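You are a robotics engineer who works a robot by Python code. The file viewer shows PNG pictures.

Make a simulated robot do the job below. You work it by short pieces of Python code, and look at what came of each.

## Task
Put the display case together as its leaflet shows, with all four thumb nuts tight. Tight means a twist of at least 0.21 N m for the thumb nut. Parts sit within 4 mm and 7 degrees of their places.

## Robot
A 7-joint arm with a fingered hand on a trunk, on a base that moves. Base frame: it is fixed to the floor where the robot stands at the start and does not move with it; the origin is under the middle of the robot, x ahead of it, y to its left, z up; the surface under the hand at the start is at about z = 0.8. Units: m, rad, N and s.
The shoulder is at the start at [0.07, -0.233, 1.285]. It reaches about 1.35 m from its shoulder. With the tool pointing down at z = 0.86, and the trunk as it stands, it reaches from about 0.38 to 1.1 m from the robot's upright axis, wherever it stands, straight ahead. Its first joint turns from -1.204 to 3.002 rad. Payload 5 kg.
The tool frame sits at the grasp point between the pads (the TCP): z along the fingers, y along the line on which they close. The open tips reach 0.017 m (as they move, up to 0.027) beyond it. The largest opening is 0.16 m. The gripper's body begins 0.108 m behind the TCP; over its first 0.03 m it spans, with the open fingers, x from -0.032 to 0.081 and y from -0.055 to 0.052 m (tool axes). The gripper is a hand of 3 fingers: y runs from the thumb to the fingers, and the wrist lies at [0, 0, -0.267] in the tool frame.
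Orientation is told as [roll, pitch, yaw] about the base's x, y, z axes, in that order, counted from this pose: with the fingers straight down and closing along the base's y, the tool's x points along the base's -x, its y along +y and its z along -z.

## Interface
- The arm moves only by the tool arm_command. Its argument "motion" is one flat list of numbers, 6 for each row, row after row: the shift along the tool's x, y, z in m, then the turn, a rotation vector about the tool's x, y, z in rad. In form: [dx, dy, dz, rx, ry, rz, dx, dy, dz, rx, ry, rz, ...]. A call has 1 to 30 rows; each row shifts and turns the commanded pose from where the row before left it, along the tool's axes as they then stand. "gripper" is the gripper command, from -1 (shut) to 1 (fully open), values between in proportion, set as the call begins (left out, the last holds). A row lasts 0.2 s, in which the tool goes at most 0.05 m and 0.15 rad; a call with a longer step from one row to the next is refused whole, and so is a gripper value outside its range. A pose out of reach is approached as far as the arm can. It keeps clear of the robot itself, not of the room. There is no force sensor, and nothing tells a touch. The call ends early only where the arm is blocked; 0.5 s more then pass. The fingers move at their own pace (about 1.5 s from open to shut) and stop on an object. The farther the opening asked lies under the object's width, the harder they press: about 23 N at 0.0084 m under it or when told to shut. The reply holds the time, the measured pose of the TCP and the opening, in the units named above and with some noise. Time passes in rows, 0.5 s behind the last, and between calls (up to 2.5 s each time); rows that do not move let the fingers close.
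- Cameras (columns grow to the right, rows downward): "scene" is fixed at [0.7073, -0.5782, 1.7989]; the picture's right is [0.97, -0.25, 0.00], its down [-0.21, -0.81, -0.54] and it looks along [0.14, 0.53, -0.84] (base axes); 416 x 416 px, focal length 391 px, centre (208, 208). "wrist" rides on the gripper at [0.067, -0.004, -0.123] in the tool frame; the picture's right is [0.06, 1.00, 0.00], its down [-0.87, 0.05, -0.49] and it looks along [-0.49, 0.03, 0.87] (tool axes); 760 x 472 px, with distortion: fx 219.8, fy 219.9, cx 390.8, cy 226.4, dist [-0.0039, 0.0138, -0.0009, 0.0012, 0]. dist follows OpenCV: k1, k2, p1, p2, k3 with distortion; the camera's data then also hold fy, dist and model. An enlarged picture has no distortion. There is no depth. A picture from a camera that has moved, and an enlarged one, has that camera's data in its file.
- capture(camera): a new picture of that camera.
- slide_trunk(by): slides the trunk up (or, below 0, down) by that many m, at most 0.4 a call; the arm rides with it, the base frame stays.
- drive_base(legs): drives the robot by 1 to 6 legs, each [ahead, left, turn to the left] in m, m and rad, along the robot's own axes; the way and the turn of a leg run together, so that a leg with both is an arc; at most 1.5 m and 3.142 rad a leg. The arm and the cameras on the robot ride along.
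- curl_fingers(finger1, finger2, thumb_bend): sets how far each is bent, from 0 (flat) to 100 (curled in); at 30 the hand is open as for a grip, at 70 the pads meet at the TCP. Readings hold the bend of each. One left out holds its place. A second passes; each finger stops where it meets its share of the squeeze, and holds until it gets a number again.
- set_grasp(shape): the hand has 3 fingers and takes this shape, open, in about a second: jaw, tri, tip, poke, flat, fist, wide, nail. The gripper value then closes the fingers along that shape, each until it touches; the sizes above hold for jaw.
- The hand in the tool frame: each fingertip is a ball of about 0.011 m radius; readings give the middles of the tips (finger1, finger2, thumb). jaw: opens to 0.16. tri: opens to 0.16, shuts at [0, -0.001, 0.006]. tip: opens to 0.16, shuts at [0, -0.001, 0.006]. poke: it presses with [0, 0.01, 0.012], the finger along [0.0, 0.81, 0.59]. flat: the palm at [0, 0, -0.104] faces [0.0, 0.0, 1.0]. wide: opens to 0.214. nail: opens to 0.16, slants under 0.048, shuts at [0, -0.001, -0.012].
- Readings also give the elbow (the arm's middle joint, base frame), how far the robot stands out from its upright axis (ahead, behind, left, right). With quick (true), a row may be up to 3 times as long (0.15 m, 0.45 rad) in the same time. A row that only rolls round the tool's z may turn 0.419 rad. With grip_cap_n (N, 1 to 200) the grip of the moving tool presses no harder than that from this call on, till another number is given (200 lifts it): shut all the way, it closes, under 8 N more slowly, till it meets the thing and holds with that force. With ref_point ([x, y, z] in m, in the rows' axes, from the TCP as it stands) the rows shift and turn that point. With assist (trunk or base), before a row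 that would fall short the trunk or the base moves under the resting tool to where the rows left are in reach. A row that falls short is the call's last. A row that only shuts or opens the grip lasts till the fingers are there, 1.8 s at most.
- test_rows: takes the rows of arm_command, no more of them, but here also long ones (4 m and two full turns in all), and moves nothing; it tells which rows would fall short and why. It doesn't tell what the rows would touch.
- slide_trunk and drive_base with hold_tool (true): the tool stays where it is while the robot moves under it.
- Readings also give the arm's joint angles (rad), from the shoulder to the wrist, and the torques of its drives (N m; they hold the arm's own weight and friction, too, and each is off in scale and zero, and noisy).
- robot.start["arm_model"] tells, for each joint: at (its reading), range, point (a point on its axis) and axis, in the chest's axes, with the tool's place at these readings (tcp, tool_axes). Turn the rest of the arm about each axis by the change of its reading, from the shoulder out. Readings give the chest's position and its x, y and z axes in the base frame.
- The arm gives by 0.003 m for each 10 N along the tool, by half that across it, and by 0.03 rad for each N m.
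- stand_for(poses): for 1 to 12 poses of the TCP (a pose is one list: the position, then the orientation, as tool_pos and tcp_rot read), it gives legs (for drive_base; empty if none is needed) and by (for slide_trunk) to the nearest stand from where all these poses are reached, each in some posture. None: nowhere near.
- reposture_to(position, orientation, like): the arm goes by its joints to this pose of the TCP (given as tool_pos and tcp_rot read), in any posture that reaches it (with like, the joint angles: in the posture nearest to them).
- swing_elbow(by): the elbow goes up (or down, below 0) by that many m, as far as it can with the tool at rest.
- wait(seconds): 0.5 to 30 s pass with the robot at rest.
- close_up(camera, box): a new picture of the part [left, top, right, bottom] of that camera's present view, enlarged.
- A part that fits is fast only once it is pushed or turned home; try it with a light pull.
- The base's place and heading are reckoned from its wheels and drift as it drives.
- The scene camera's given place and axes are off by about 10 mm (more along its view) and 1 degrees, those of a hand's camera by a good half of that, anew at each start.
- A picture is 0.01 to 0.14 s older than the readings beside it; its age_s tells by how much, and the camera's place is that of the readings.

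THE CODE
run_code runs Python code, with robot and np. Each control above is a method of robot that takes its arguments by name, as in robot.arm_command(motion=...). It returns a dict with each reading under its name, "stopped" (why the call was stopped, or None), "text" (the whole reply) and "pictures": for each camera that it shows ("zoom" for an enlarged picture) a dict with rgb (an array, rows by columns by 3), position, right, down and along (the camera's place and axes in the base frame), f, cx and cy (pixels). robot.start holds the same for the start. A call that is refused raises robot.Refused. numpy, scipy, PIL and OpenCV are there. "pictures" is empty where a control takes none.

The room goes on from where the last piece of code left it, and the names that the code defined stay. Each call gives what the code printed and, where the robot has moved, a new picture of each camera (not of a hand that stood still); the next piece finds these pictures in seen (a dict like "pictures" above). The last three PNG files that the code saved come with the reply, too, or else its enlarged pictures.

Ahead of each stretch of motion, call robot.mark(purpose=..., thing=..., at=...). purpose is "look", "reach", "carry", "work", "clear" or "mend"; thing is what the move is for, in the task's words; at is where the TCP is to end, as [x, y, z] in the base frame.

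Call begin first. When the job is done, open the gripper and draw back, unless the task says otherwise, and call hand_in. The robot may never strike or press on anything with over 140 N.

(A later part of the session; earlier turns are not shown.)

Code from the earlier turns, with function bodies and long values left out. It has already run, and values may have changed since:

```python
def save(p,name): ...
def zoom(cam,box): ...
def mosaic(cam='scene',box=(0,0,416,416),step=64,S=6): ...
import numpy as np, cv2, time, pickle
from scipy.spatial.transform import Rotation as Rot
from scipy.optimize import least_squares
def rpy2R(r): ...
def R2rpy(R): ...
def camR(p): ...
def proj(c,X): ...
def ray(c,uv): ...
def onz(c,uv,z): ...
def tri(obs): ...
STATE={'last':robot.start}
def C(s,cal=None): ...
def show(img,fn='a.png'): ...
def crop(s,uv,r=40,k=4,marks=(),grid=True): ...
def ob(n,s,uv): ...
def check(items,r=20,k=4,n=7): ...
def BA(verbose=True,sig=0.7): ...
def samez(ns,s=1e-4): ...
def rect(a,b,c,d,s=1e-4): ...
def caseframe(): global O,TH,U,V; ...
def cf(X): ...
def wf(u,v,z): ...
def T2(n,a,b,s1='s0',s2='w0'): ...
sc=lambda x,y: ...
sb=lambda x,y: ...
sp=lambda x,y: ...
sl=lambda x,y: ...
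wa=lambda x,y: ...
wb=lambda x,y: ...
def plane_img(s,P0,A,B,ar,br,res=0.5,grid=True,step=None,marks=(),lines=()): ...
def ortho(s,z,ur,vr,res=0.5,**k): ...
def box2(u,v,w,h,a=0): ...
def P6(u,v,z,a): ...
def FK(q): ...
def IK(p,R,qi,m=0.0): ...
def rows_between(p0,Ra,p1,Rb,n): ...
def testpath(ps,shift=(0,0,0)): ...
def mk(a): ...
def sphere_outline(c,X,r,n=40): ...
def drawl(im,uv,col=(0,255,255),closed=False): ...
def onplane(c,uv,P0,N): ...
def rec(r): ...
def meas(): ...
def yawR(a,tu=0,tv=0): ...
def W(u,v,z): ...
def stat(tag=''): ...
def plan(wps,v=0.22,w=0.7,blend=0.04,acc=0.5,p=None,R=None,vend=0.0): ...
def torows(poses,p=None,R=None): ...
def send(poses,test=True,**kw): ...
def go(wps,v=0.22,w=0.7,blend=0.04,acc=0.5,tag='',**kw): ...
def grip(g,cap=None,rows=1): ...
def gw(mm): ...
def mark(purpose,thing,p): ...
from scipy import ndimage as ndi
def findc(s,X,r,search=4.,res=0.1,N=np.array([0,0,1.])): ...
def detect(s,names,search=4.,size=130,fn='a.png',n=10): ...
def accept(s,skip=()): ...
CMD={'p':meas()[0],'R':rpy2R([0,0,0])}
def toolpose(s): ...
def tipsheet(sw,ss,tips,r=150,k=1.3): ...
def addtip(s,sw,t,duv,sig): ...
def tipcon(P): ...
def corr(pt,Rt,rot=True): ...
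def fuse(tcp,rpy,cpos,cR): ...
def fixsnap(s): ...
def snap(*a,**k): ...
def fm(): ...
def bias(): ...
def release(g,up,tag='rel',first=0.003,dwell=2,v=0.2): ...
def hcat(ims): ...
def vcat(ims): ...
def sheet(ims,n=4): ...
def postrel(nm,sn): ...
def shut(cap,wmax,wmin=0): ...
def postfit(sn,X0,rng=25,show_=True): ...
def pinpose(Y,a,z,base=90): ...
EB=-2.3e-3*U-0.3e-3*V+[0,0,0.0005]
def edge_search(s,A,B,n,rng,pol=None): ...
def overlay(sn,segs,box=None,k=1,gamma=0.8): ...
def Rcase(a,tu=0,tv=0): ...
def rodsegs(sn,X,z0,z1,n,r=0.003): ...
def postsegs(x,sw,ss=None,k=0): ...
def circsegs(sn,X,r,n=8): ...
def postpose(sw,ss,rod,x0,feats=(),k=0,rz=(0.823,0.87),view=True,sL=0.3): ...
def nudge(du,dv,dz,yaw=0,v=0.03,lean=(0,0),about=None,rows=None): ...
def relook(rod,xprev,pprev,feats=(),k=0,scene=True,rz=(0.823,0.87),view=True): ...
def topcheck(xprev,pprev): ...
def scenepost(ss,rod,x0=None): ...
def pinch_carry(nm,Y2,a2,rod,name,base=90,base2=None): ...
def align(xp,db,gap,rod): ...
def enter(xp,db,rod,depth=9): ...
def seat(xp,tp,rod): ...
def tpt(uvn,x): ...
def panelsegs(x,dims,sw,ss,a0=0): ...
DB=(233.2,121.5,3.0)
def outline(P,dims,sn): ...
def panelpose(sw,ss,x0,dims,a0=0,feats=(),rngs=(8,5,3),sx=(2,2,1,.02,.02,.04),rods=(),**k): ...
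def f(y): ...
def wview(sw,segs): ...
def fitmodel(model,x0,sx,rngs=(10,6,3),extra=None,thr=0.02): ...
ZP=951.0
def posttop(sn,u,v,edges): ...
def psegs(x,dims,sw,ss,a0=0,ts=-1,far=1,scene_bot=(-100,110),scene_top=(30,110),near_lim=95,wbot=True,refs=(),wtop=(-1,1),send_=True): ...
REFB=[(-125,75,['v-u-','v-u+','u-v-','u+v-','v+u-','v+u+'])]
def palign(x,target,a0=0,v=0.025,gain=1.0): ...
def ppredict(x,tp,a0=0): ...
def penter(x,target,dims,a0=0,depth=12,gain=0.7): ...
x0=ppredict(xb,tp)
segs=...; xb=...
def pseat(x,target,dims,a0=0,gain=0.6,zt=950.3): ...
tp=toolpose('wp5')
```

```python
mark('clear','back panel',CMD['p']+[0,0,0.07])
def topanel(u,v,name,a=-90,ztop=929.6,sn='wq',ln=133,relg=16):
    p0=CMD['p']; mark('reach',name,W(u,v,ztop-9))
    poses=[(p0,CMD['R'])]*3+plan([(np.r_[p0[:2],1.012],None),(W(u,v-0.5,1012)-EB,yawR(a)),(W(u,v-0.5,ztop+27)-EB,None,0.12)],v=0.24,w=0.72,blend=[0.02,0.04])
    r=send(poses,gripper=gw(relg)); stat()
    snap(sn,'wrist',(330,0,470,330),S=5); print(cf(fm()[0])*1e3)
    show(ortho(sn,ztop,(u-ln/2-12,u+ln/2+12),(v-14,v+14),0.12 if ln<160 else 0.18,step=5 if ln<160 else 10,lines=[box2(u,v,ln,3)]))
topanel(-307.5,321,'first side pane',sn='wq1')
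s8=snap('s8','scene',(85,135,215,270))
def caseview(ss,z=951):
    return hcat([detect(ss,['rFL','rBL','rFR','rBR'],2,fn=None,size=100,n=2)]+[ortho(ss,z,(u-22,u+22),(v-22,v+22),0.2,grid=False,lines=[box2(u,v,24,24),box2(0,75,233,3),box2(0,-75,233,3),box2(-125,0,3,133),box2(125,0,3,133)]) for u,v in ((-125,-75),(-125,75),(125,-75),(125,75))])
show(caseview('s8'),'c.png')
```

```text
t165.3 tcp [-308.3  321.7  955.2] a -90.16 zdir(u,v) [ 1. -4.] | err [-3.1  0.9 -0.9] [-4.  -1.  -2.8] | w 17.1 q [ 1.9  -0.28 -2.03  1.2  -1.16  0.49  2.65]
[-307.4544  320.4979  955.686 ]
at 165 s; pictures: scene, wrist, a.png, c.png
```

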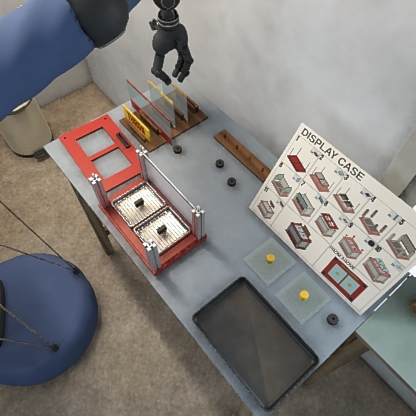

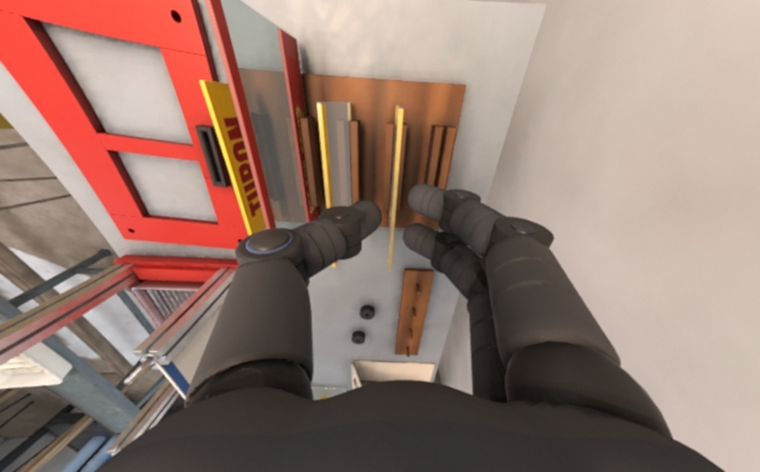

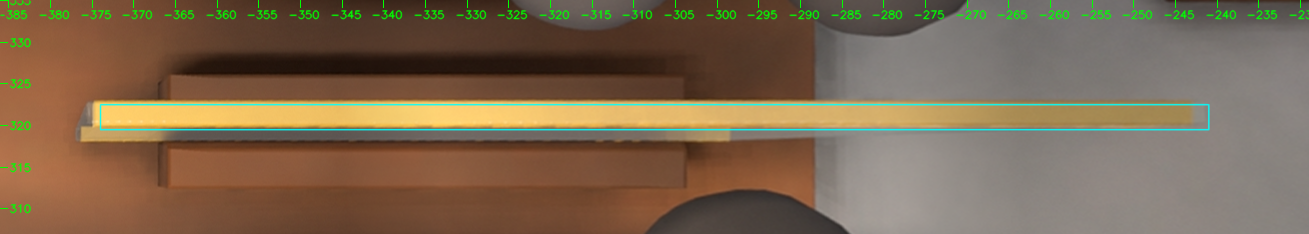

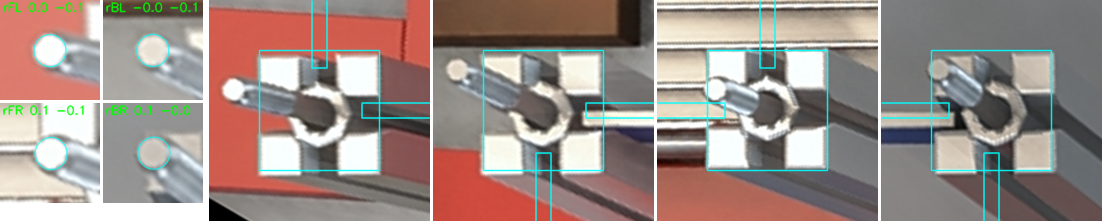

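```python
def grabpanel(u,v,ztop,sn,ln,dz=8.6):
    e=bias(); go([(W(u,v-0.3,ztop-dz)-e,None)],v=0.07)
    r=grip(-1,cap=23,rows=4)
    snap(sn,'wrist',(330,0,470,350),S=5); p,R=fm(); print(cf(p)*1e3)
    show(ortho(sn,ztop,(u-ln/2-12,u+ln/2+12),(v-10,v+10),0.12 if ln<160 else 0.18,step=5 if ln<160 else 10,lines=[box2(u,v,ln,3)]),'c.png')
    assert r['gripper_width']<0.004
    return R.T@(W(u,v,ztop)-p)
DS=(134.,121.5,3.0)
PT0=grabpanel(-309,321.4,929.6,'wq2',134); print(PT0*1e3)
mark('carry','first side pane',W(-125,0,941))
p0=CMD['p']; Rt=yawR(0)@Rot.from_rotvec([0.0,0,0]).as_matrix(); Rt=Rot.from_rotvec(0.055*V).as_matrix()@Rt; print(Rt[:,2]@U)
pt=W(-125,0,963+121.5)-Rt@PT0
r=go([(p0+[0,0,0.045],None,0.08),(np.r_[p0[:2],1.112],None),(pt-EB+[0,0,0.038],Rt),(pt-EB,None,0.06)],v=0.22,blend=[0,0.035,0.012])
snap('wq3','wrist',(345,40,445,340),S=6); snap('sq3','scene',(70,95,175,215))
p,R=fm(); x0=np.r_[cf(p+R@PT0)*1e3,0,0,0]; print(x0)
P=panelsegs(x0,DS,None,None,np.pi/2)
show(overlay('sq3',outline(P,DS,'sq3')),'a.png'); show(np.ascontiguousarray(np.rot90(overlay('wq3',outline(P,DS,'wq3'),k=0.75))),'b.png')
```

```text
t166.5 tcp [-309.3  321.5  922.1] a -90.16 zdir(u,v) [ 1. -4.] | err [-2.5  0.1  0.7] [-4.  -1.  -2.8] | w 17.1 q [ 1.84 -0.28 -2.02  1.19 -1.18  0.43  2.63]
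grip t168.3 tcp [-309.4  321.7  921.9] a -90.16 zdir(u,v) [ 1. -2.] | err [-2.7  0.3  0.5] [-2.  -1.  -2.8] | w 1.3 q [ 1.84 -0.28 -2.02  1.19 -1.18  0.43  2.63]
  tips [[14.9, 8.7, 4.4], [-15.6, 9.4, 5.6], [0.0, -11.7, 4.5]] [71.0, 71.0, 69.0]
[-309.4249  321.1558  921.2662]
[-0.4368  0.2199 -8.3339]
-0.054972275027067745
 t173.6 tcp [-125.7   -1.1 1074.9] a -0.26 zdir(u,v) [-58.   -2.7] | err [-2.8 -1.  -0.8] [-3.   3.  -4.6] | w 1.2 q [ 2.23  0.33 -1.98  2.21 -1.    0.41  1.44]
[-125.4942   -0.7332 1083.1909    0.        0.        0.    ]
at 174 s; pictures: scene, wrist, c.png, a.png, b.png
```

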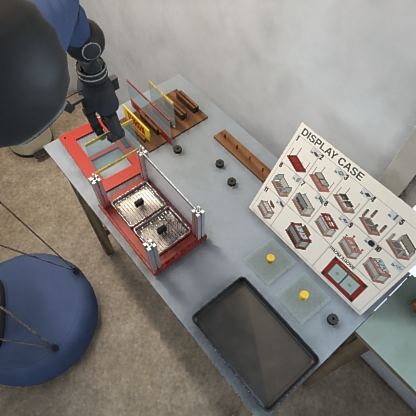

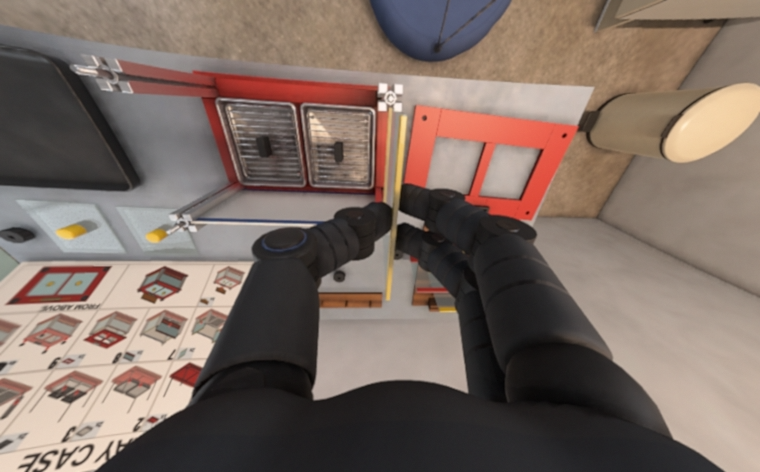

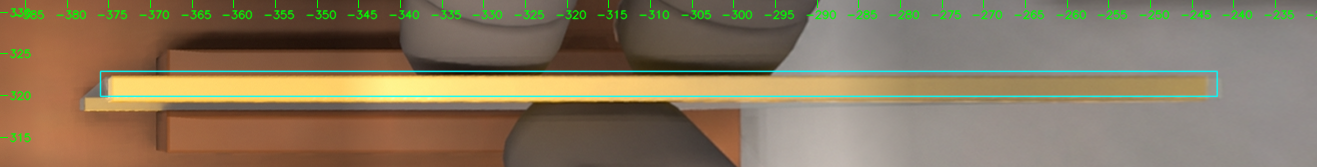

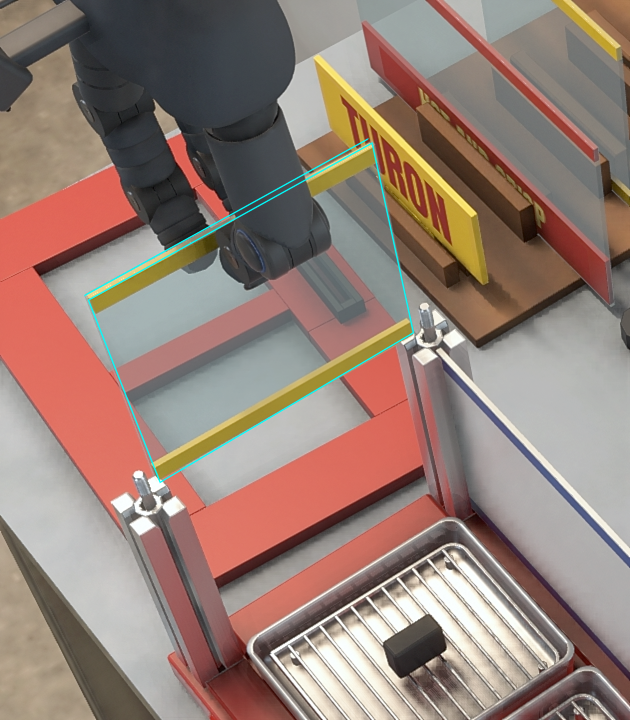

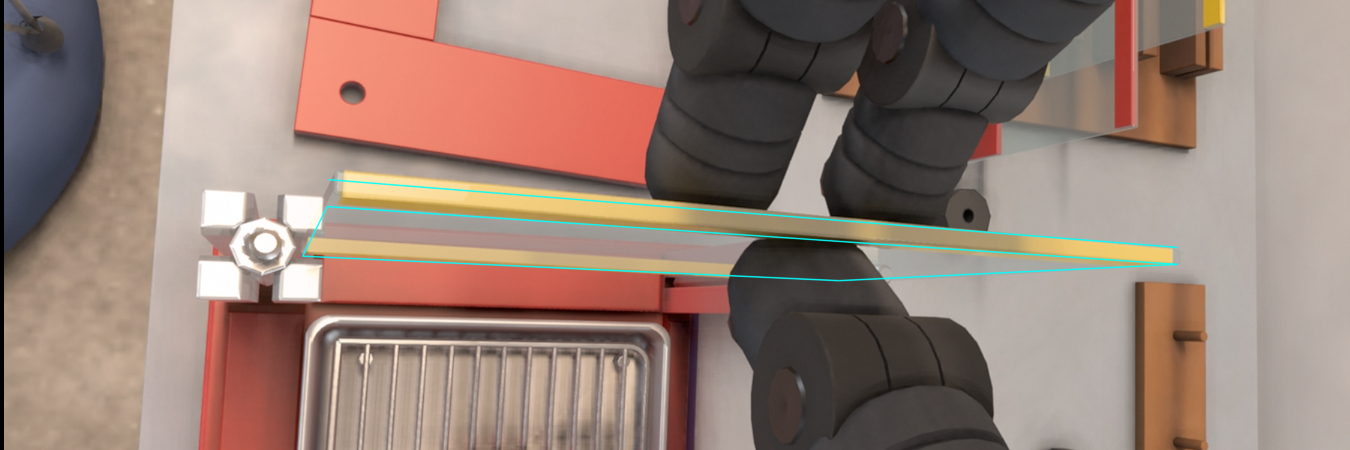

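```python
def psegs(x,dims,sw,ss,a0=0,ts=-1,far=1,scene_bot=((-60,60),),scene_top=((-60,-25),(35,60)),near_lim=95,wbot=(-95,40),refs=(),wtop=(1,),send_=(1,-1),inset=1.0,rods=()):
    P=panelsegs(x,dims,sw,ss,a0); Lh,H,t=dims[0]/2-inset,dims[1],dims[2]/2+0.05; S=[]
    nl=min(near_lim,Lh-3)
    for b in wtop: S+=[(sw,P(-far*nl,b*t,0),P(-far*25,b*t,0),6),(sw,P(far*25,b*t,0),P(far*(Lh-3),b*t,0),6)]
    S+=[(sw,P(far*Lh,-1,0),P(far*Lh,1,0),2)]
    if Lh<near_lim: S+=[(sw,P(-far*Lh,-1,0),P(-far*Lh,1,0),2),(sw,P(-far*Lh,-1,-H+0.3),P(-far*Lh,1,-H+0.3),2)]
    if wbot: S+=[(sw,P(far*max(wbot[0],-Lh+8),ts*t,-H),P(far*wbot[1],ts*t,-H),10)]
    if ss:
        for a,b in scene_bot: S+=[(ss,P(a,-t,-H),P(b,-t,-H),10)]
        for a,b in scene_top: S+=[(ss,P(a,t,0),P(b,t,0),4)]
        for e in send_: S+=[(ss,P(e*Lh,-t,-1),P(e*Lh,-t,-7),2),(ss,P(e*Lh,-t,-H+7),P(e*Lh,-t,-H+1),2)]
    for u,v,e in refs: S+=posttop(sw,u,v,e)
    return S
ALL=['v-u-','v-u+','u-v-','u+v-','u-v+','u+v+','v+u+']
A9=np.pi/2
xs,segs,ends=panelpose('wq3','sq3',x0,DS,A9,rngs=(12,6,3),refs=[(-125,-75,ALL)],feats=['hFR'],sx=(1,1,1,.01,.007,.02))
show(np.ascontiguousarray(np.rot90(overlay('wq3',segs,(150,200,500,1700),k=0.85))),'b.png'); show(overlay('sq3',segs,(70,120,470,540),1.1))
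```

```text
top [-124.94    0.02 1083.13] yaw,pitch,lean mrad [-10.2   5.7  -0.7] d [-0.9  0.2  0.1 -0.3 -0.2 -0.5] med 0.61 | bottom ends [-125.7  -67.7  962. ] [-124.4   66.3  961.3] sd [0.2 0.1 0.3 1.3 1.5 1.2]
at 174 s; pictures: b.png, a.png
```

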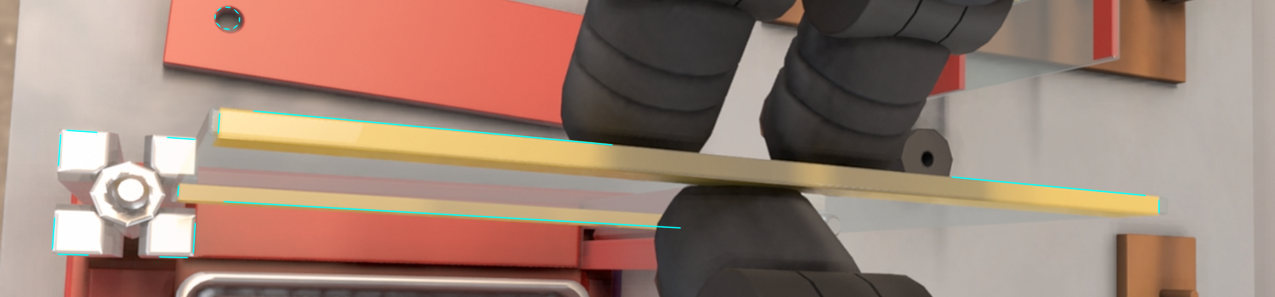

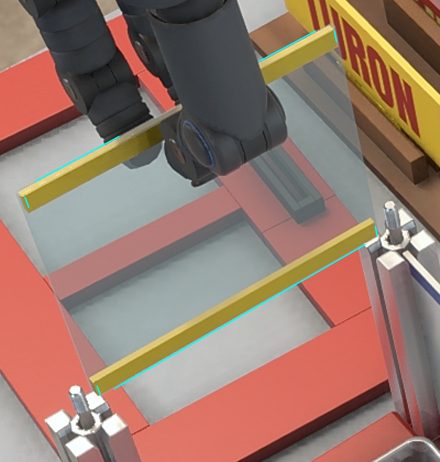

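```python
tp=toolpose('wq3'); penter(xs,(-125,-0.5),DS,A9,depth=11,gain=1.0)
x0=ppredict(xs,tp,A9); print(x0,STATE['last']['joint torques'])
snap('wq4','wrist',(345,40,445,340),S=6); snap('sq4','scene',(85,115,154,184))
xs,segs,ends=panelpose('wq4','sq4',x0,DS,A9,rngs=(6,3),refs=[(-125,-75,ALL)],feats=['hFR'],sx=(1,1,1,.01,.01,.02),scene_bot=((-50,40),),send_=())
show(np.ascontiguousarray(np.rot90(overlay('wq4',segs,(150,150,500,1700),k=0.8))),'b.png'); show(overlay('sq4',segs))
```

```text
enter t175.7 tcp [-124.8   -0.8 1053.8] a 0.37 zdir(u,v) [-57.    7.6] | err [-1.8 -0.1 -0.2] [ 2.3  2.8 -3.8] | w 1.2 q [ 2.21  0.32 -2.    2.22 -0.99  0.36  1.44]
[-124.8934   -0.0067 1062.2017   -0.0014   -0.0046   -0.003 ] [42.41, -1.0, 21.34, -13.76, -0.09, -0.24, -0.47]
top [-124.11    0.34 1062.63] yaw,pitch,lean mrad [-0.1 -4.7 -9.9] d [-0.7  0.4 -0.3 -0.3 -0.1 -0.5] med 0.46 | bottom ends [-125.3  -66.1  940.8] [-125.3   67.9  941.5] sd [0.2 0.1 0.3 1.3 1.5 1.2]
at 176 s; pictures: scene, wrist, b.png, a.png
```

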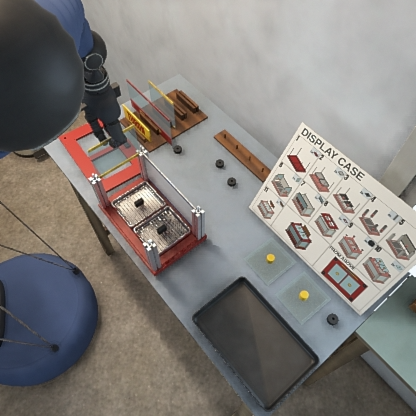

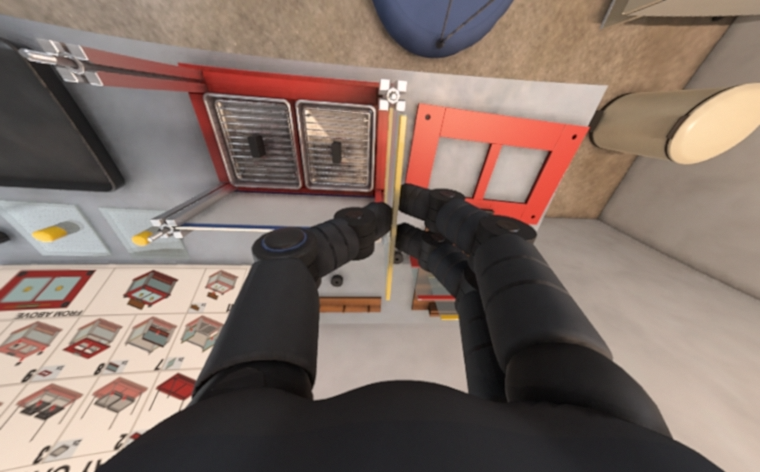

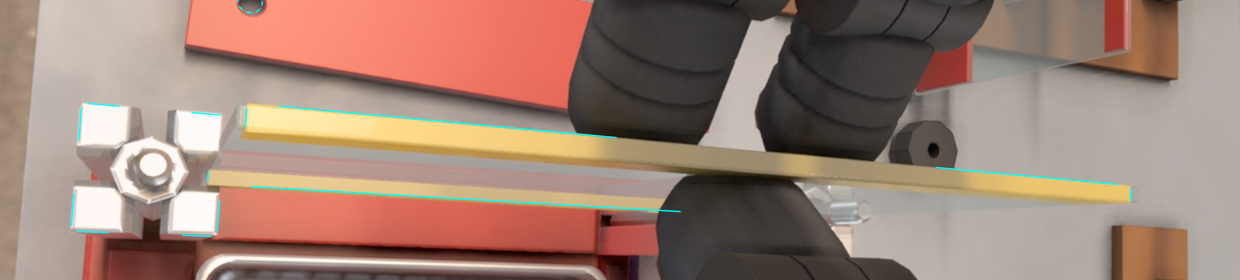

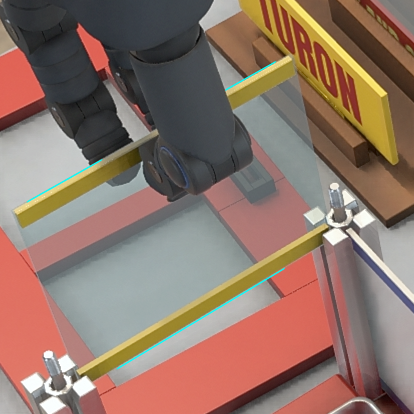

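```python
tp=toolpose('wq4'); pseat(xs,(-125,-0.4),DS,A9,zt=950.0); xe=ppredict(xs,tp,A9); print(xe)
if xe[2]<952.5:
    mark('clear','first side pane',CMD['p']+[0,0,0.07])
    topanel(-309,269.4,'second side pane',sn='wq5',ln=134)
    snap('s9','scene',(85,135,215,270)); show(caseview('s9'),'c.png')
```

```text
seat t178.6 tcp [-128.1   -1.9  942.3] a 0.37 zdir(u,v) [-53.    1.7] | err [-4.6 -0.8  0.9] [-0.9  4.7 -3.9] | w 1.3 q [ 2.05  0.27 -2.09  2.21 -0.95  0.16  1.43]
[44.45, -0.82, 21.72, -9.12, -0.29, -0.18, -0.35]
[-127.5956   -1.3814  950.1196    0.0012    0.0016   -0.0047]
 t184.4 tcp [-309.2  269.2  955.9] a -90.05 zdir(u,v) [ 1. -1.] | err [-2.5 -0.  -0.2] [-1.  -1.  -0.8] | w 15.4 q [ 1.9  -0.21 -1.95  1.38 -1.19  0.39  2.73]
[-308.6548  269.3323  956.2066]
at 184 s; pictures: scene, wrist, a.png, c.png
```

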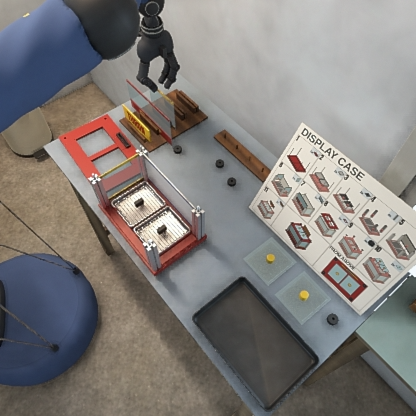

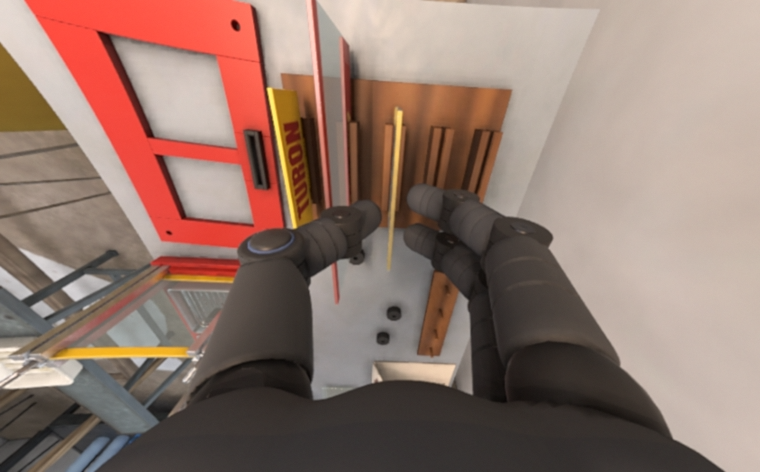

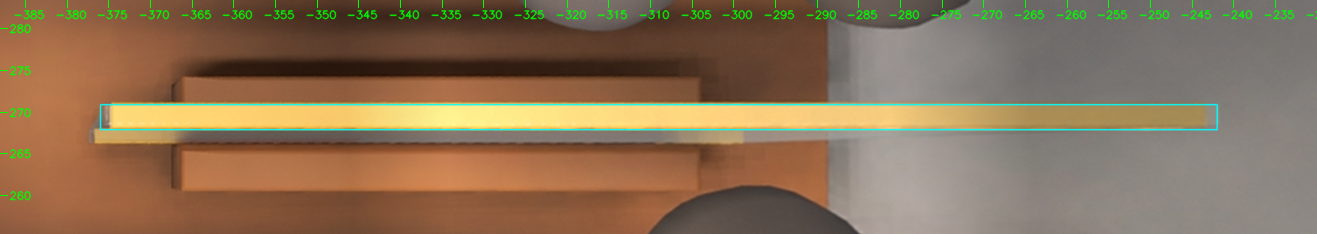

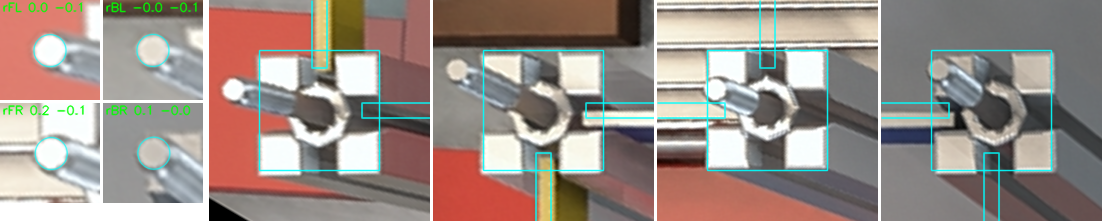

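```python
PT0=grabpanel(-309,269.6,929.6,'wq6',134); print(PT0*1e3)
mark('carry','second side pane',W(125,0,941))
p0=CMD['p']; Rt=Rot.from_rotvec(0.052*V).as_matrix()@yawR(0.5)
pt=W(125,0,963+121.5)-Rt@PT0
r=go([(p0+[0,0,0.045],None,0.08),(np.r_[p0[:2],1.114],None),(pt-EB+[0,0,0.038],Rt),(pt-EB,None,0.06)],v=0.24,blend=[0,0.035,0.012])
snap('wq7','wrist',(345,40,445,340),S=6); snap('sq7','scene',(125,165,230,270))
p,R=fm(); x0=np.r_[cf(p+R@PT0)*1e3,0,0,0]; print(x0)
xs,segs,ends=panelpose('wq7',None,x0,DS,A9,rngs=(14,7,3),refs=[(125,-75,ALL)],sx=(1,1,1,.01,.007,.02))
P=panelsegs(xs,DS,None,None,A9)
show(np.ascontiguousarray(np.rot90(overlay('wq7',segs,(150,200,500,1700),k=0.85))),'b.png'); show(overlay('sq7',outline(P,DS,'sq7')),'a.png')
```

```text
t185.7 tcp [-309.8  271.   920.4] a -90.05 zdir(u,v) [ 3. -1.] | err [-2.8  1.8 -0.5] [-1.  -3.  -0.8] | w 15.4 q [ 1.85 -0.22 -1.97  1.37 -1.18  0.35  2.73]
grip t187.0 tcp [-309.9  271.1  919.9] a -90.05 zdir(u,v) [ 1. -1.] | err [-2.8  2.  -1. ] [-1.  -1.  -0.8] | w 0.1 q [ 1.85 -0.22 -1.97  1.37 -1.17  0.35  2.74]
  tips [[15.2, 10.4, 6.0], [-15.3, 9.5, 6.6], [-0.4, -10.0, 4.7]] [70.0, 70.0, 70.0]
[-309.762   269.2785  920.3173]
[-0.7787  0.3223 -9.2812]
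 t192.5 tcp [ 122.    -0.1 1076.5] a 0.19 zdir(u,v) [-52.   -4.2] | err [-5.2  0.4  1.8] [-4.5 -0.  -5.3] | w 0.1 q [ 2.29  0.65 -2.21  2.1  -1.12  0.44  0.92]
[ 123.2217    1.2814 1085.3453    0.        0.        0.    ]
top [ 124.14   -0.03 1086.26] yaw,pitch,lean mrad [ -9.6  -3.5 -12.5] d [-0.5 -0.9 -0.   1.1 -0.4 -0.4] med 0.54 | bottom ends [122.  -66.6 964.5] [123.3  67.4 965. ] sd [0.2 0.2 0.5 1.7 2.  1.6]
at 193 s; pictures: scene, wrist, c.png, b.png, a.png
```

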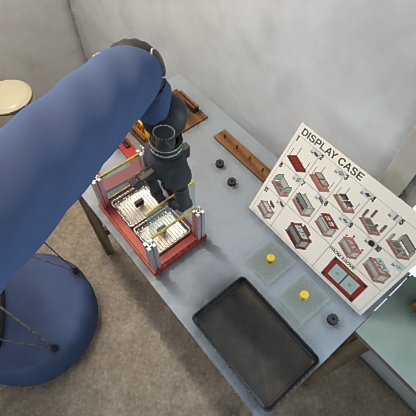

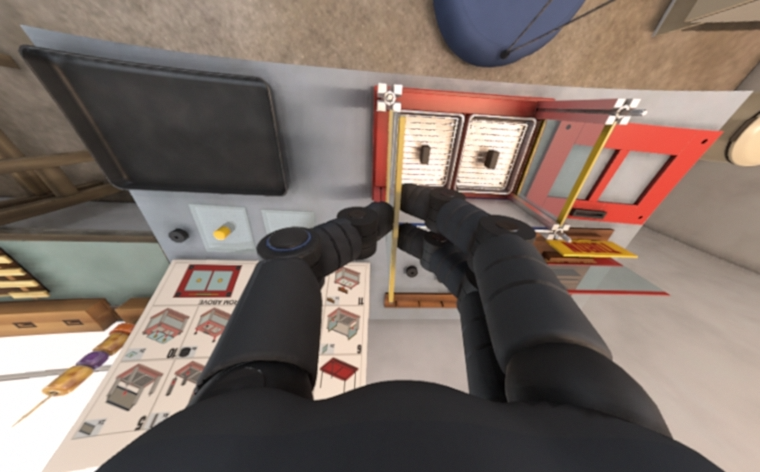

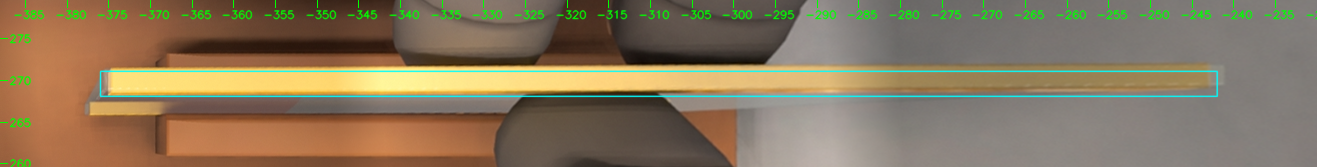

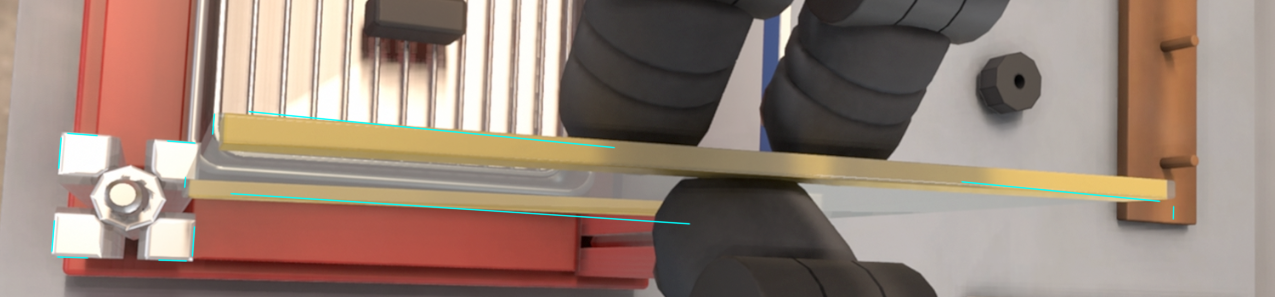

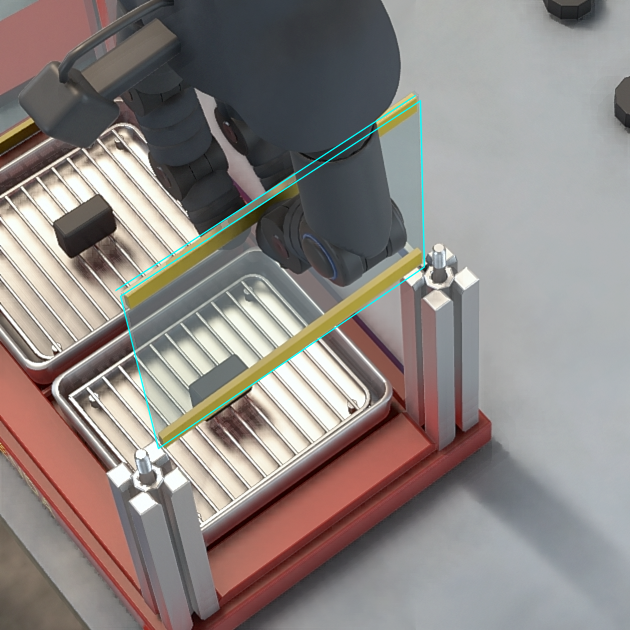

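```python
x1=np.array([123.2,0.3,1085.5,0.012,0,-0.012])
xs,segs,ends=panelpose('wq7','sq7',x1,DS,A9,rngs=(9,6,3),refs=[(125,-75,ALL)],sx=(1,1,1,.01,.007,.02),scene_top=((-60,-30),(52,63)))
show(np.ascontiguousarray(np.rot90(overlay('wq7',segs,(150,200,500,1700),k=0.85))),'b.png'); show(overlay('sq7',segs,(90,70,500,520),1.1),'a.png')
```

```text
top [ 124.02   -0.02 1084.76] yaw,pitch,lean mrad [ -6.7  -2.9 -13.6] d [-0.5 -0.8 -0.2  0.8 -0.1 -0.5] med 0.90 | bottom ends [121.9 -66.7 963.1] [122.8  67.3 963.5] sd [0.2 0.1 0.5 1.6 1.8 1.6]
at 193 s; pictures: b.png, a.png
```

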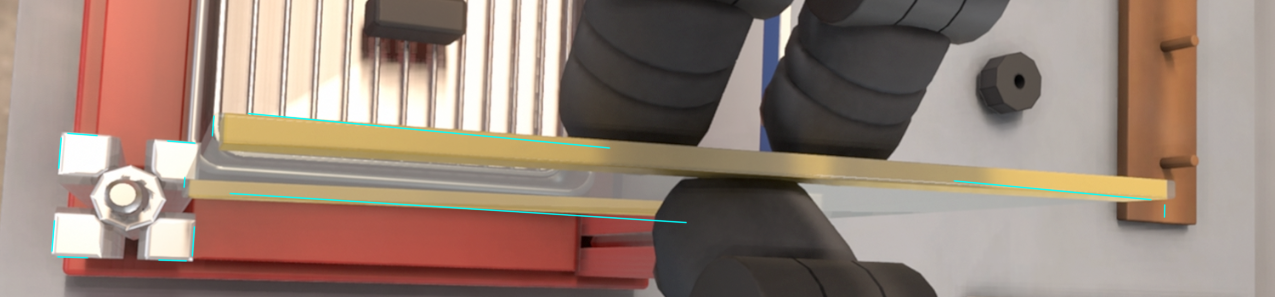

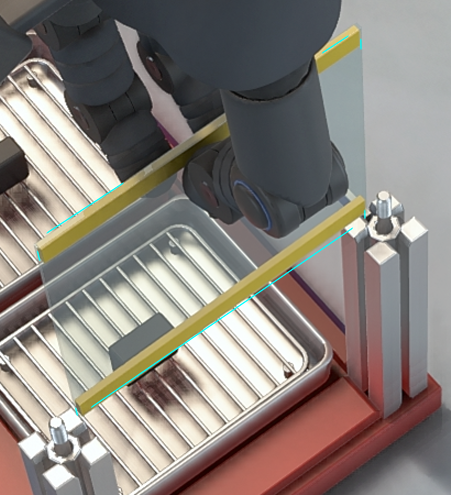

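```python
cv=lambda X,Y:(150+(296-Y)/0.85,200+X/0.85)
def f(y):
    P=panelsegs(y,DS,None,None,A9); c=C('wq7'); c2=C('sq7')
    return np.r_[proj(c,P(66,1.5,0))-cv(1167,181),proj(c,P(-66,1.5,0))-cv(221,114),proj(c,P(-66,-1.5,-121.5))-cv(191,198),proj(c2,P(-66,-1.5,-121.5))-(90+79/1.1,70+412/1.1),proj(c2,P(66,1.5,0))-(90+357/1.1,70+25/1.1),(y-x0)/[2,2,.7,.1,.02,.1]]
res=least_squares(f,x0,x_scale=[1,1,1,.01,.01,.01]); x1=res.x; print(x1,np.round(res.fun,1))
xs,segs,ends=panelpose('wq7','sq7',x1,DS,A9,rngs=(5,3),refs=[(125,-75,ALL)],sx=(1,1,1,.01,.007,.02),scene_top=((-60,-30),(52,63)))
show(np.ascontiguousarray(np.rot90(overlay('wq7',segs,(150,200,500,1700),k=0.85))),'b.png'); show(overlay('sq7',segs,(90,70,500,520),1.1),'a.png')
```

```text
[ 122.6595    0.743  1084.5338    0.0175   -0.0071   -0.0058] [-1.4  1.  -0.   0.9  2.  -0.7  2.8  4.4 -5.6 -0.5 -0.3 -0.3 -1.2  0.2 -0.4 -0.1]
top [ 122.61    0.18 1084.79] yaw,pitch,lean mrad [18.8 -8.8 -3.6] d [-0.6 -0.7 -0.2  0.9 -0.1  0.1] med 0.43 | bottom ends [123.4 -65.7 962.7] [120.9  68.2 963.9] sd [0.2 0.2 0.3 1.4 1.6 1.1]
at 193 s; pictures: b.png, a.png
```

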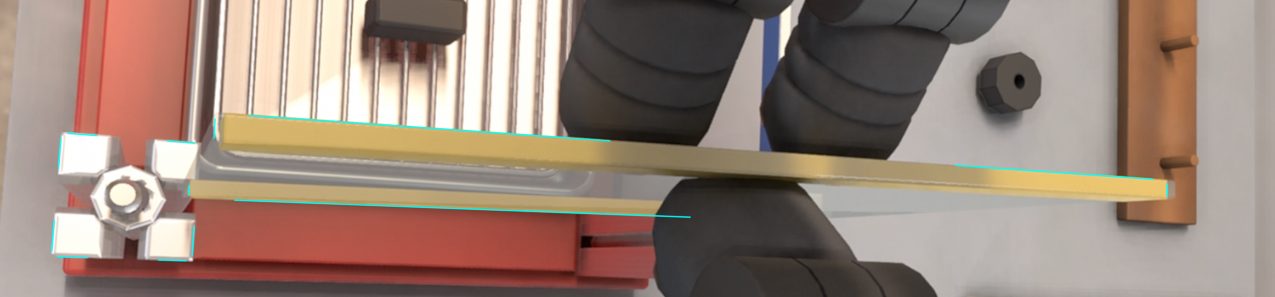

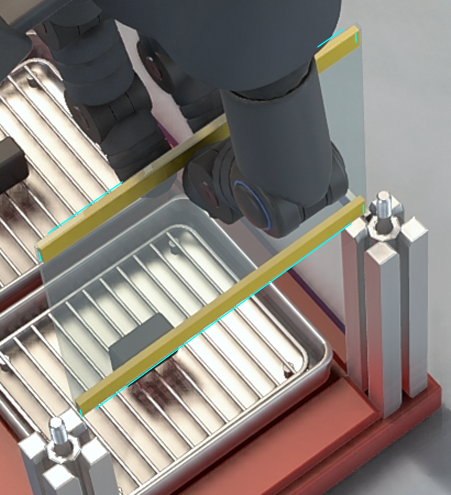

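```python
tp=toolpose('wq7'); palign(xs,(125,0,1076.5),A9)
x0=ppredict(xs,tp,A9); print(x0)
snap('wq8','wrist',(345,40,445,340),S=6); snap('sq8','scene',(140,180,209,249))
xs,segs,ends=panelpose('wq8','sq8',x0,DS,A9,rngs=(7,4,3),refs=[(125,-75,ALL)],sx=(1,1,1,.005,.005,.01),scene_top=((-60,-30),(52,63)))
show(np.ascontiguousarray(np.rot90(overlay('wq8',segs,(150,200,500,1700),k=0.85))),'b.png'); show(overlay('sq8',segs),'a.png')
```

```text
t193.6 tcp [ 126.1   -1.6 1066.4] a -0.84 zdir(u,v) [-47.2 -14.3] | err [-3.5 -0.8 -0. ] [-6.8 -1.2 -4.5] | w 0.1 q [ 2.28  0.65 -2.21  2.09 -1.12  0.43  0.93]
[ 125.4978   -0.8619 1075.6133    0.0012   -0.0003    0.0013]
top [ 125.54   -1.4  1076.27] yaw,pitch,lean mrad [ 0.4 -2.2  1.7] d [-0.   0.  -0.5  0.2  0.  -0.2] med 0.48 | bottom ends [125.8 -68.1 954.6] [125.7  65.9 954.9] sd [0.2 0.1 0.4 1.3 1.5 1.2]
at 194 s; pictures: scene, wrist, b.png, a.png
```

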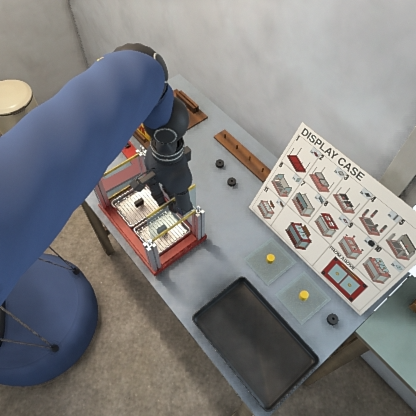

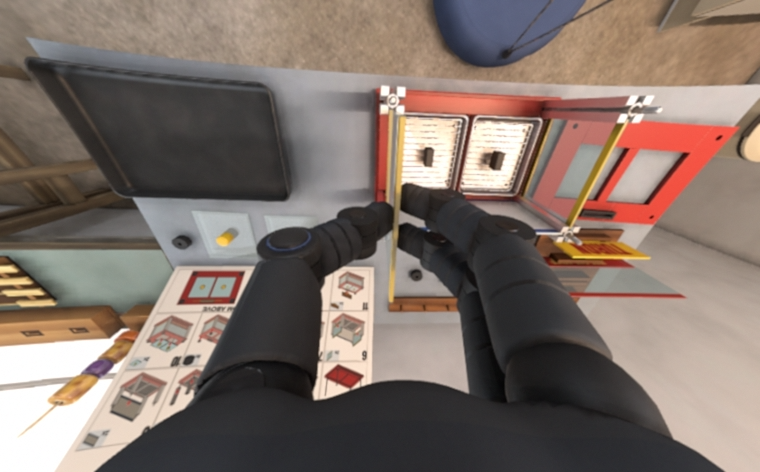

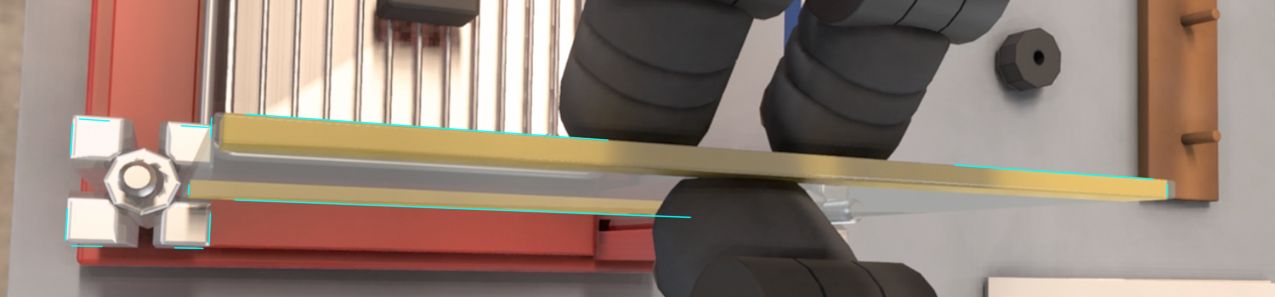

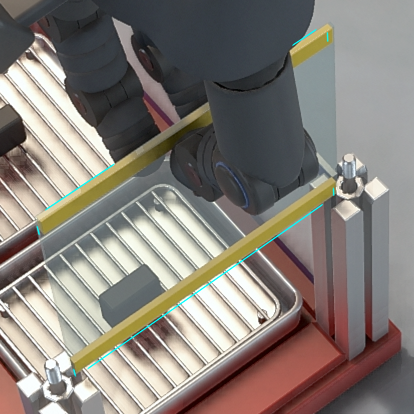

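```python
tp=toolpose('wq8'); penter(xs,(124.8,-0.1),DS,A9,depth=12,gain=0.5)
x0=ppredict(xs,tp,A9); print(x0,STATE['last']['joint torques'])
snap('wq9','wrist',(345,40,445,340),S=6)
xs,segs,ends=panelpose('wq9',None,x0,DS,A9,rngs=(7,4,3),refs=[(125,-75,ALL)],sx=(1,1,1,.005,.005,.01))
show(np.ascontiguousarray(np.rot90(overlay('wq9',segs,(150,150,500,1700),k=0.8))),'b.png')
if max(ends[0][2],ends[1][2])<942.5 and np.abs(xs[3:]).max()<0.015:
    tp=toolpose('wq9'); pseat(xs,(125,0),DS,A9,zt=950.0); xe=ppredict(xs,tp,A9); print(xe)
```

```text
enter t195.2 tcp [ 125.     0.2 1051.6] a -0.84 zdir(u,v) [-47.2 -14.3] | err [-3.8 -0.2  1. ] [-5.6 -2.1 -4.3] | w 0.1 q [ 2.22  0.67 -2.16  2.09 -1.16  0.39  0.92]
[ 124.4976    0.1664 1060.3572    0.0003   -0.0026    0.0007] [43.41, -9.62, 24.73, -13.14, -0.12, -0.29, -0.34]
top [ 125.41   -0.77 1060.06] yaw,pitch,lean mrad [-0.4 -2.9 -0.3] d [-0.8 -0.8 -0.3  0.9 -0.6 -0.5] med 0.11 | bottom ends [125.3 -67.4 938.4] [125.4  66.6 938.8] sd [0.2 0.1 0.5 1.3 1.5 1.2]
seat t197.9 tcp [125.4  -0.6 942.1] a -0.84 zdir(u,v) [-47.2 -14.3] | err [-3.1 -1.5  1.5] [-3.9 -1.9 -4.6] | w 0.1 q [ 2.03  0.68 -2.15  2.09 -1.13  0.21  0.92]
[44.16, -7.6, 23.93, -8.09, -0.17, -0.24, -0.3]
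[124.4108  -0.0227 951.3495  -0.001   -0.0037  -0.0002]
at 198 s; pictures: scene, wrist, b.png
```

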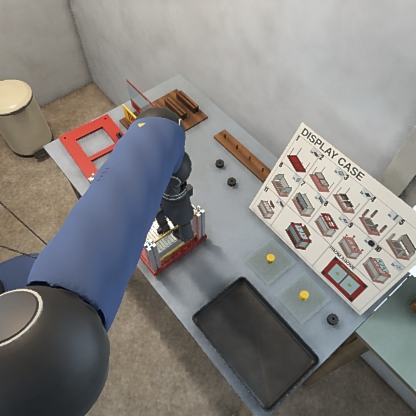

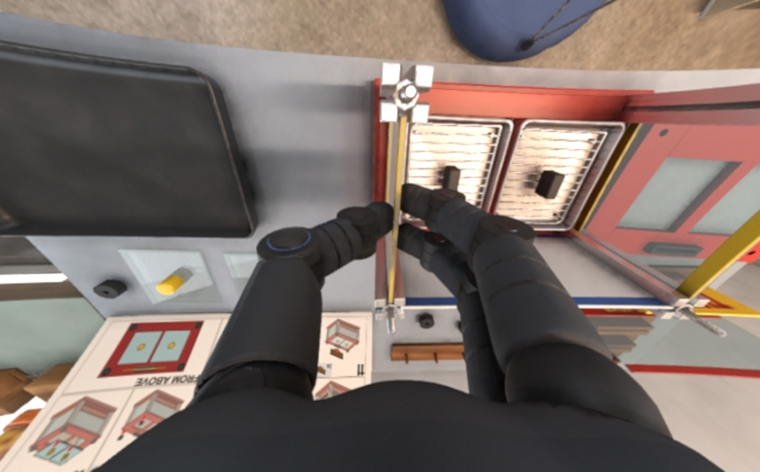

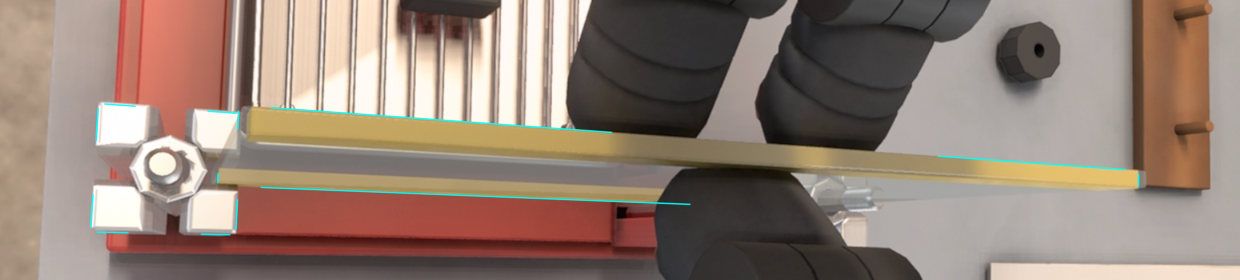

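```python
mark('clear','second side pane',CMD['p']+[0,0,0.07])
topanel(-308.7,217.6,'front pane',sn='wf1',ln=234)
snap('s10','scene',(85,135,215,270)); show(caseview('s10'),'c.png')
Rt=Rot.from_rotvec(0.055*U).as_matrix()@yawR(-90); print(Rt[:,2]@V)
ps=[(W(-308,217,921),yawR(-90)),(W(-308,217,1112),yawR(-90)),(W(0,-75,1112),Rt),(W(0,-75,1070),Rt),(W(0,-75,940),Rt)]
print(robot.test_rows(motion=[float(x) for x in torows(ps).ravel()])['text'])
```

```text
t203.7 tcp [-309.2  215.8  957.3] a -90.05 zdir(u,v) [ 2. -3.] | err [-2.8 -1.6  1.2] [-3.  -2.  -0.8] | w 16.9 q [ 1.88 -0.14 -1.88  1.54 -1.23  0.32  2.82]
[-308.5698  215.9441  957.3314]
0.054972275027067745
every row is in reach
fingertips at the last pose, as now bent (base frame): [[0.642, -0.008, 0.936], [0.655, -0.035, 0.936], [0.613, -0.038, 0.936]]
at 204 s; pictures: scene, wrist, a.png, c.png
```

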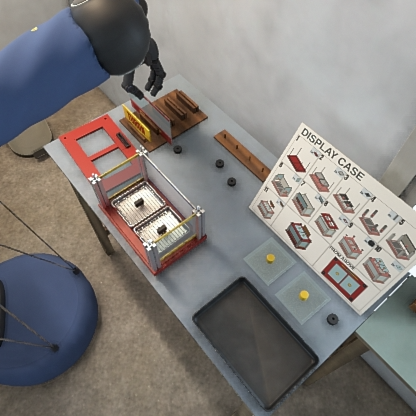

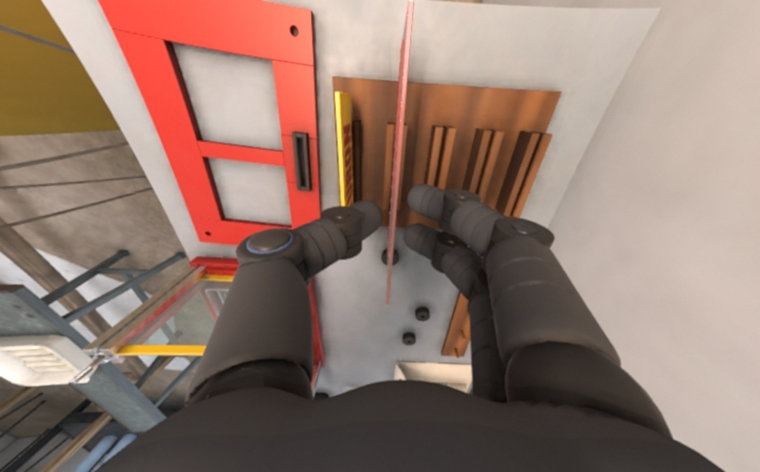

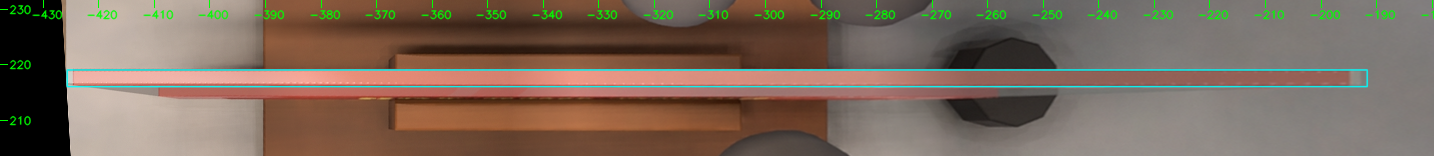

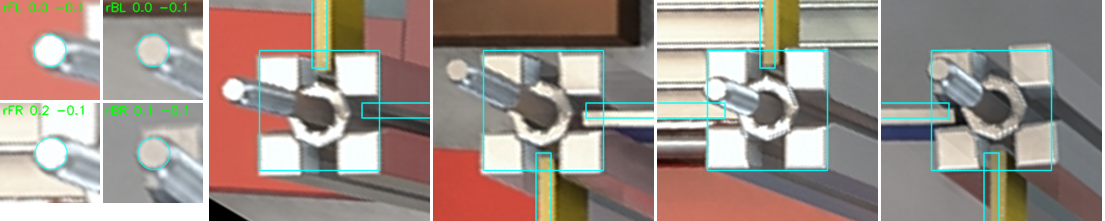

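```python
def postyaw(s,u,v,z=951):
    I=ortho(s,z,(u-20,u+20),(v-20,v+20),0.1,grid=False); g=cv2.GaussianBlur(np.log(I.astype(np.float32).mean(-1)+12),(0,0),1.5)
    gx=cv2.Sobel(g,cv2.CV_32F,1,0); gy=-cv2.Sobel(g,cv2.CV_32F,0,1); t=np.r_[np.linspace(-11,-5,13),np.linspace(5,11,13)]; best=(0,)
    for a in np.arange(-12,12.1,0.5):
        ds=np.arange(-1.5,1.51,0.1); sc_=[];off=[]
        for k in range(2):
            n=np.array([np.cos(np.radians(a+90*k)),np.sin(np.radians(a+90*k))]); tt=np.array([-n[1],n[0]]); S=0
            for e in (11.9,-11.9):
                P=(e+ds)[:,None,None]*n+t[None,:,None]*tt; co=[200-P[...,1]*10,200+P[...,0]*10]
                S=S+np.sqrt(np.abs(ndi.map_coordinates(gx,co,order=1)*n[0]+ndi.map_coordinates(gy,co,order=1)*n[1])).sum(1)
            sc_.append(S.max()); off.append(ds[S.argmax()])
        if sum(sc_)>best[0]: best=(sum(sc_),a,np.round(off,1))
    return best[1:]
PP=((-125,-75),(-125,75),(125,-75),(125,75))
print([postyaw('s10',*q) for q in PP])
DF=(233.6,121.5,3.0)
PT0=grabpanel(-309.3,217.6,929.6,'wf2',233.6); print(PT0*1e3)
mark('carry','front pane',W(0,-75,941))
p0=CMD['p']; Rt=Rot.from_rotvec(0.055*U).as_matrix()@yawR(-90)
Rt=Rot.from_rotvec(-0.055*U).as_matrix()@yawR(-90) if False else Rt
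pt=W(0,-75,964+121.5)-Rt@PT0
r=go([(p0+[0,0,0.055],None,0.08),(np.r_[p0[:2],1.116],None),(pt-EB+[0,0,0.038],Rt),(pt-EB,None,0.06)],v=0.22,blend=[0,0.025,0.012])
snap('wf3','wrist',(345,0,445,380),S=6); snap('sf3','scene',(60,110,180,280))
p,R=fm(); x0=np.r_[cf(p+R@PT0)*1e3,0,0,0]; print(x0)
P=panelsegs(x0,DF,None,None)
show(overlay('sf3',outline(P,DF,'sf3'),k=0.75),'a.png'); show(wview('wf3',outline(P,DF,'wf3')),'b.png')
```

```text
[(np.float64(1.5), array([-0.1, -0.9])), (np.float64(0.0), array([-0.5, -0.8])), (np.float64(0.0), array([-0.6,  0.2])), (np.float64(4.0), array([0.8, 0.4]))]
 t204.9 tcp [-308.7  218.4  919.6] a -90.05 zdir(u,v) [ 2. -5.] | err [-1.6 -0.4 -0.2] [-5.  -2.  -0.8] | w 16.9 q [ 1.84 -0.16 -1.91  1.52 -1.2   0.28  2.82]
grip t206.6 tcp [-308.7  218.5  919.5] a -90.05 zdir(u,v) [ 2. -3.] | err [-1.6 -0.3 -0.3] [-3.  -2.  -0.8] | w 1.0 q [ 1.84 -0.15 -1.91  1.53 -1.2   0.28  2.82]
  tips [[15.2, 8.3, 6.3], [-15.1, 8.6, 5.5], [-0.9, -11.3, 4.2]] [71.0, 71.0, 69.0]
[-308.4892  218.5022  919.9383]
[ 0.7846 -0.9139 -9.6628]
 t211.8 tcp [   1.8  -73.3 1076. ] a -89.93 zdir(u,v) [-3.1 57. ] | err [-1.3 -0.1  0.6] [2.  3.  1.2] | w 1.0 q [ 2.21  0.62 -1.93  2.38 -1.2   0.31  2.87]
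[   0.7513  -75.3307 1085.6043    0.        0.        0.    ]
at 212 s; pictures: scene, wrist, c.png, a.png, b.png
```

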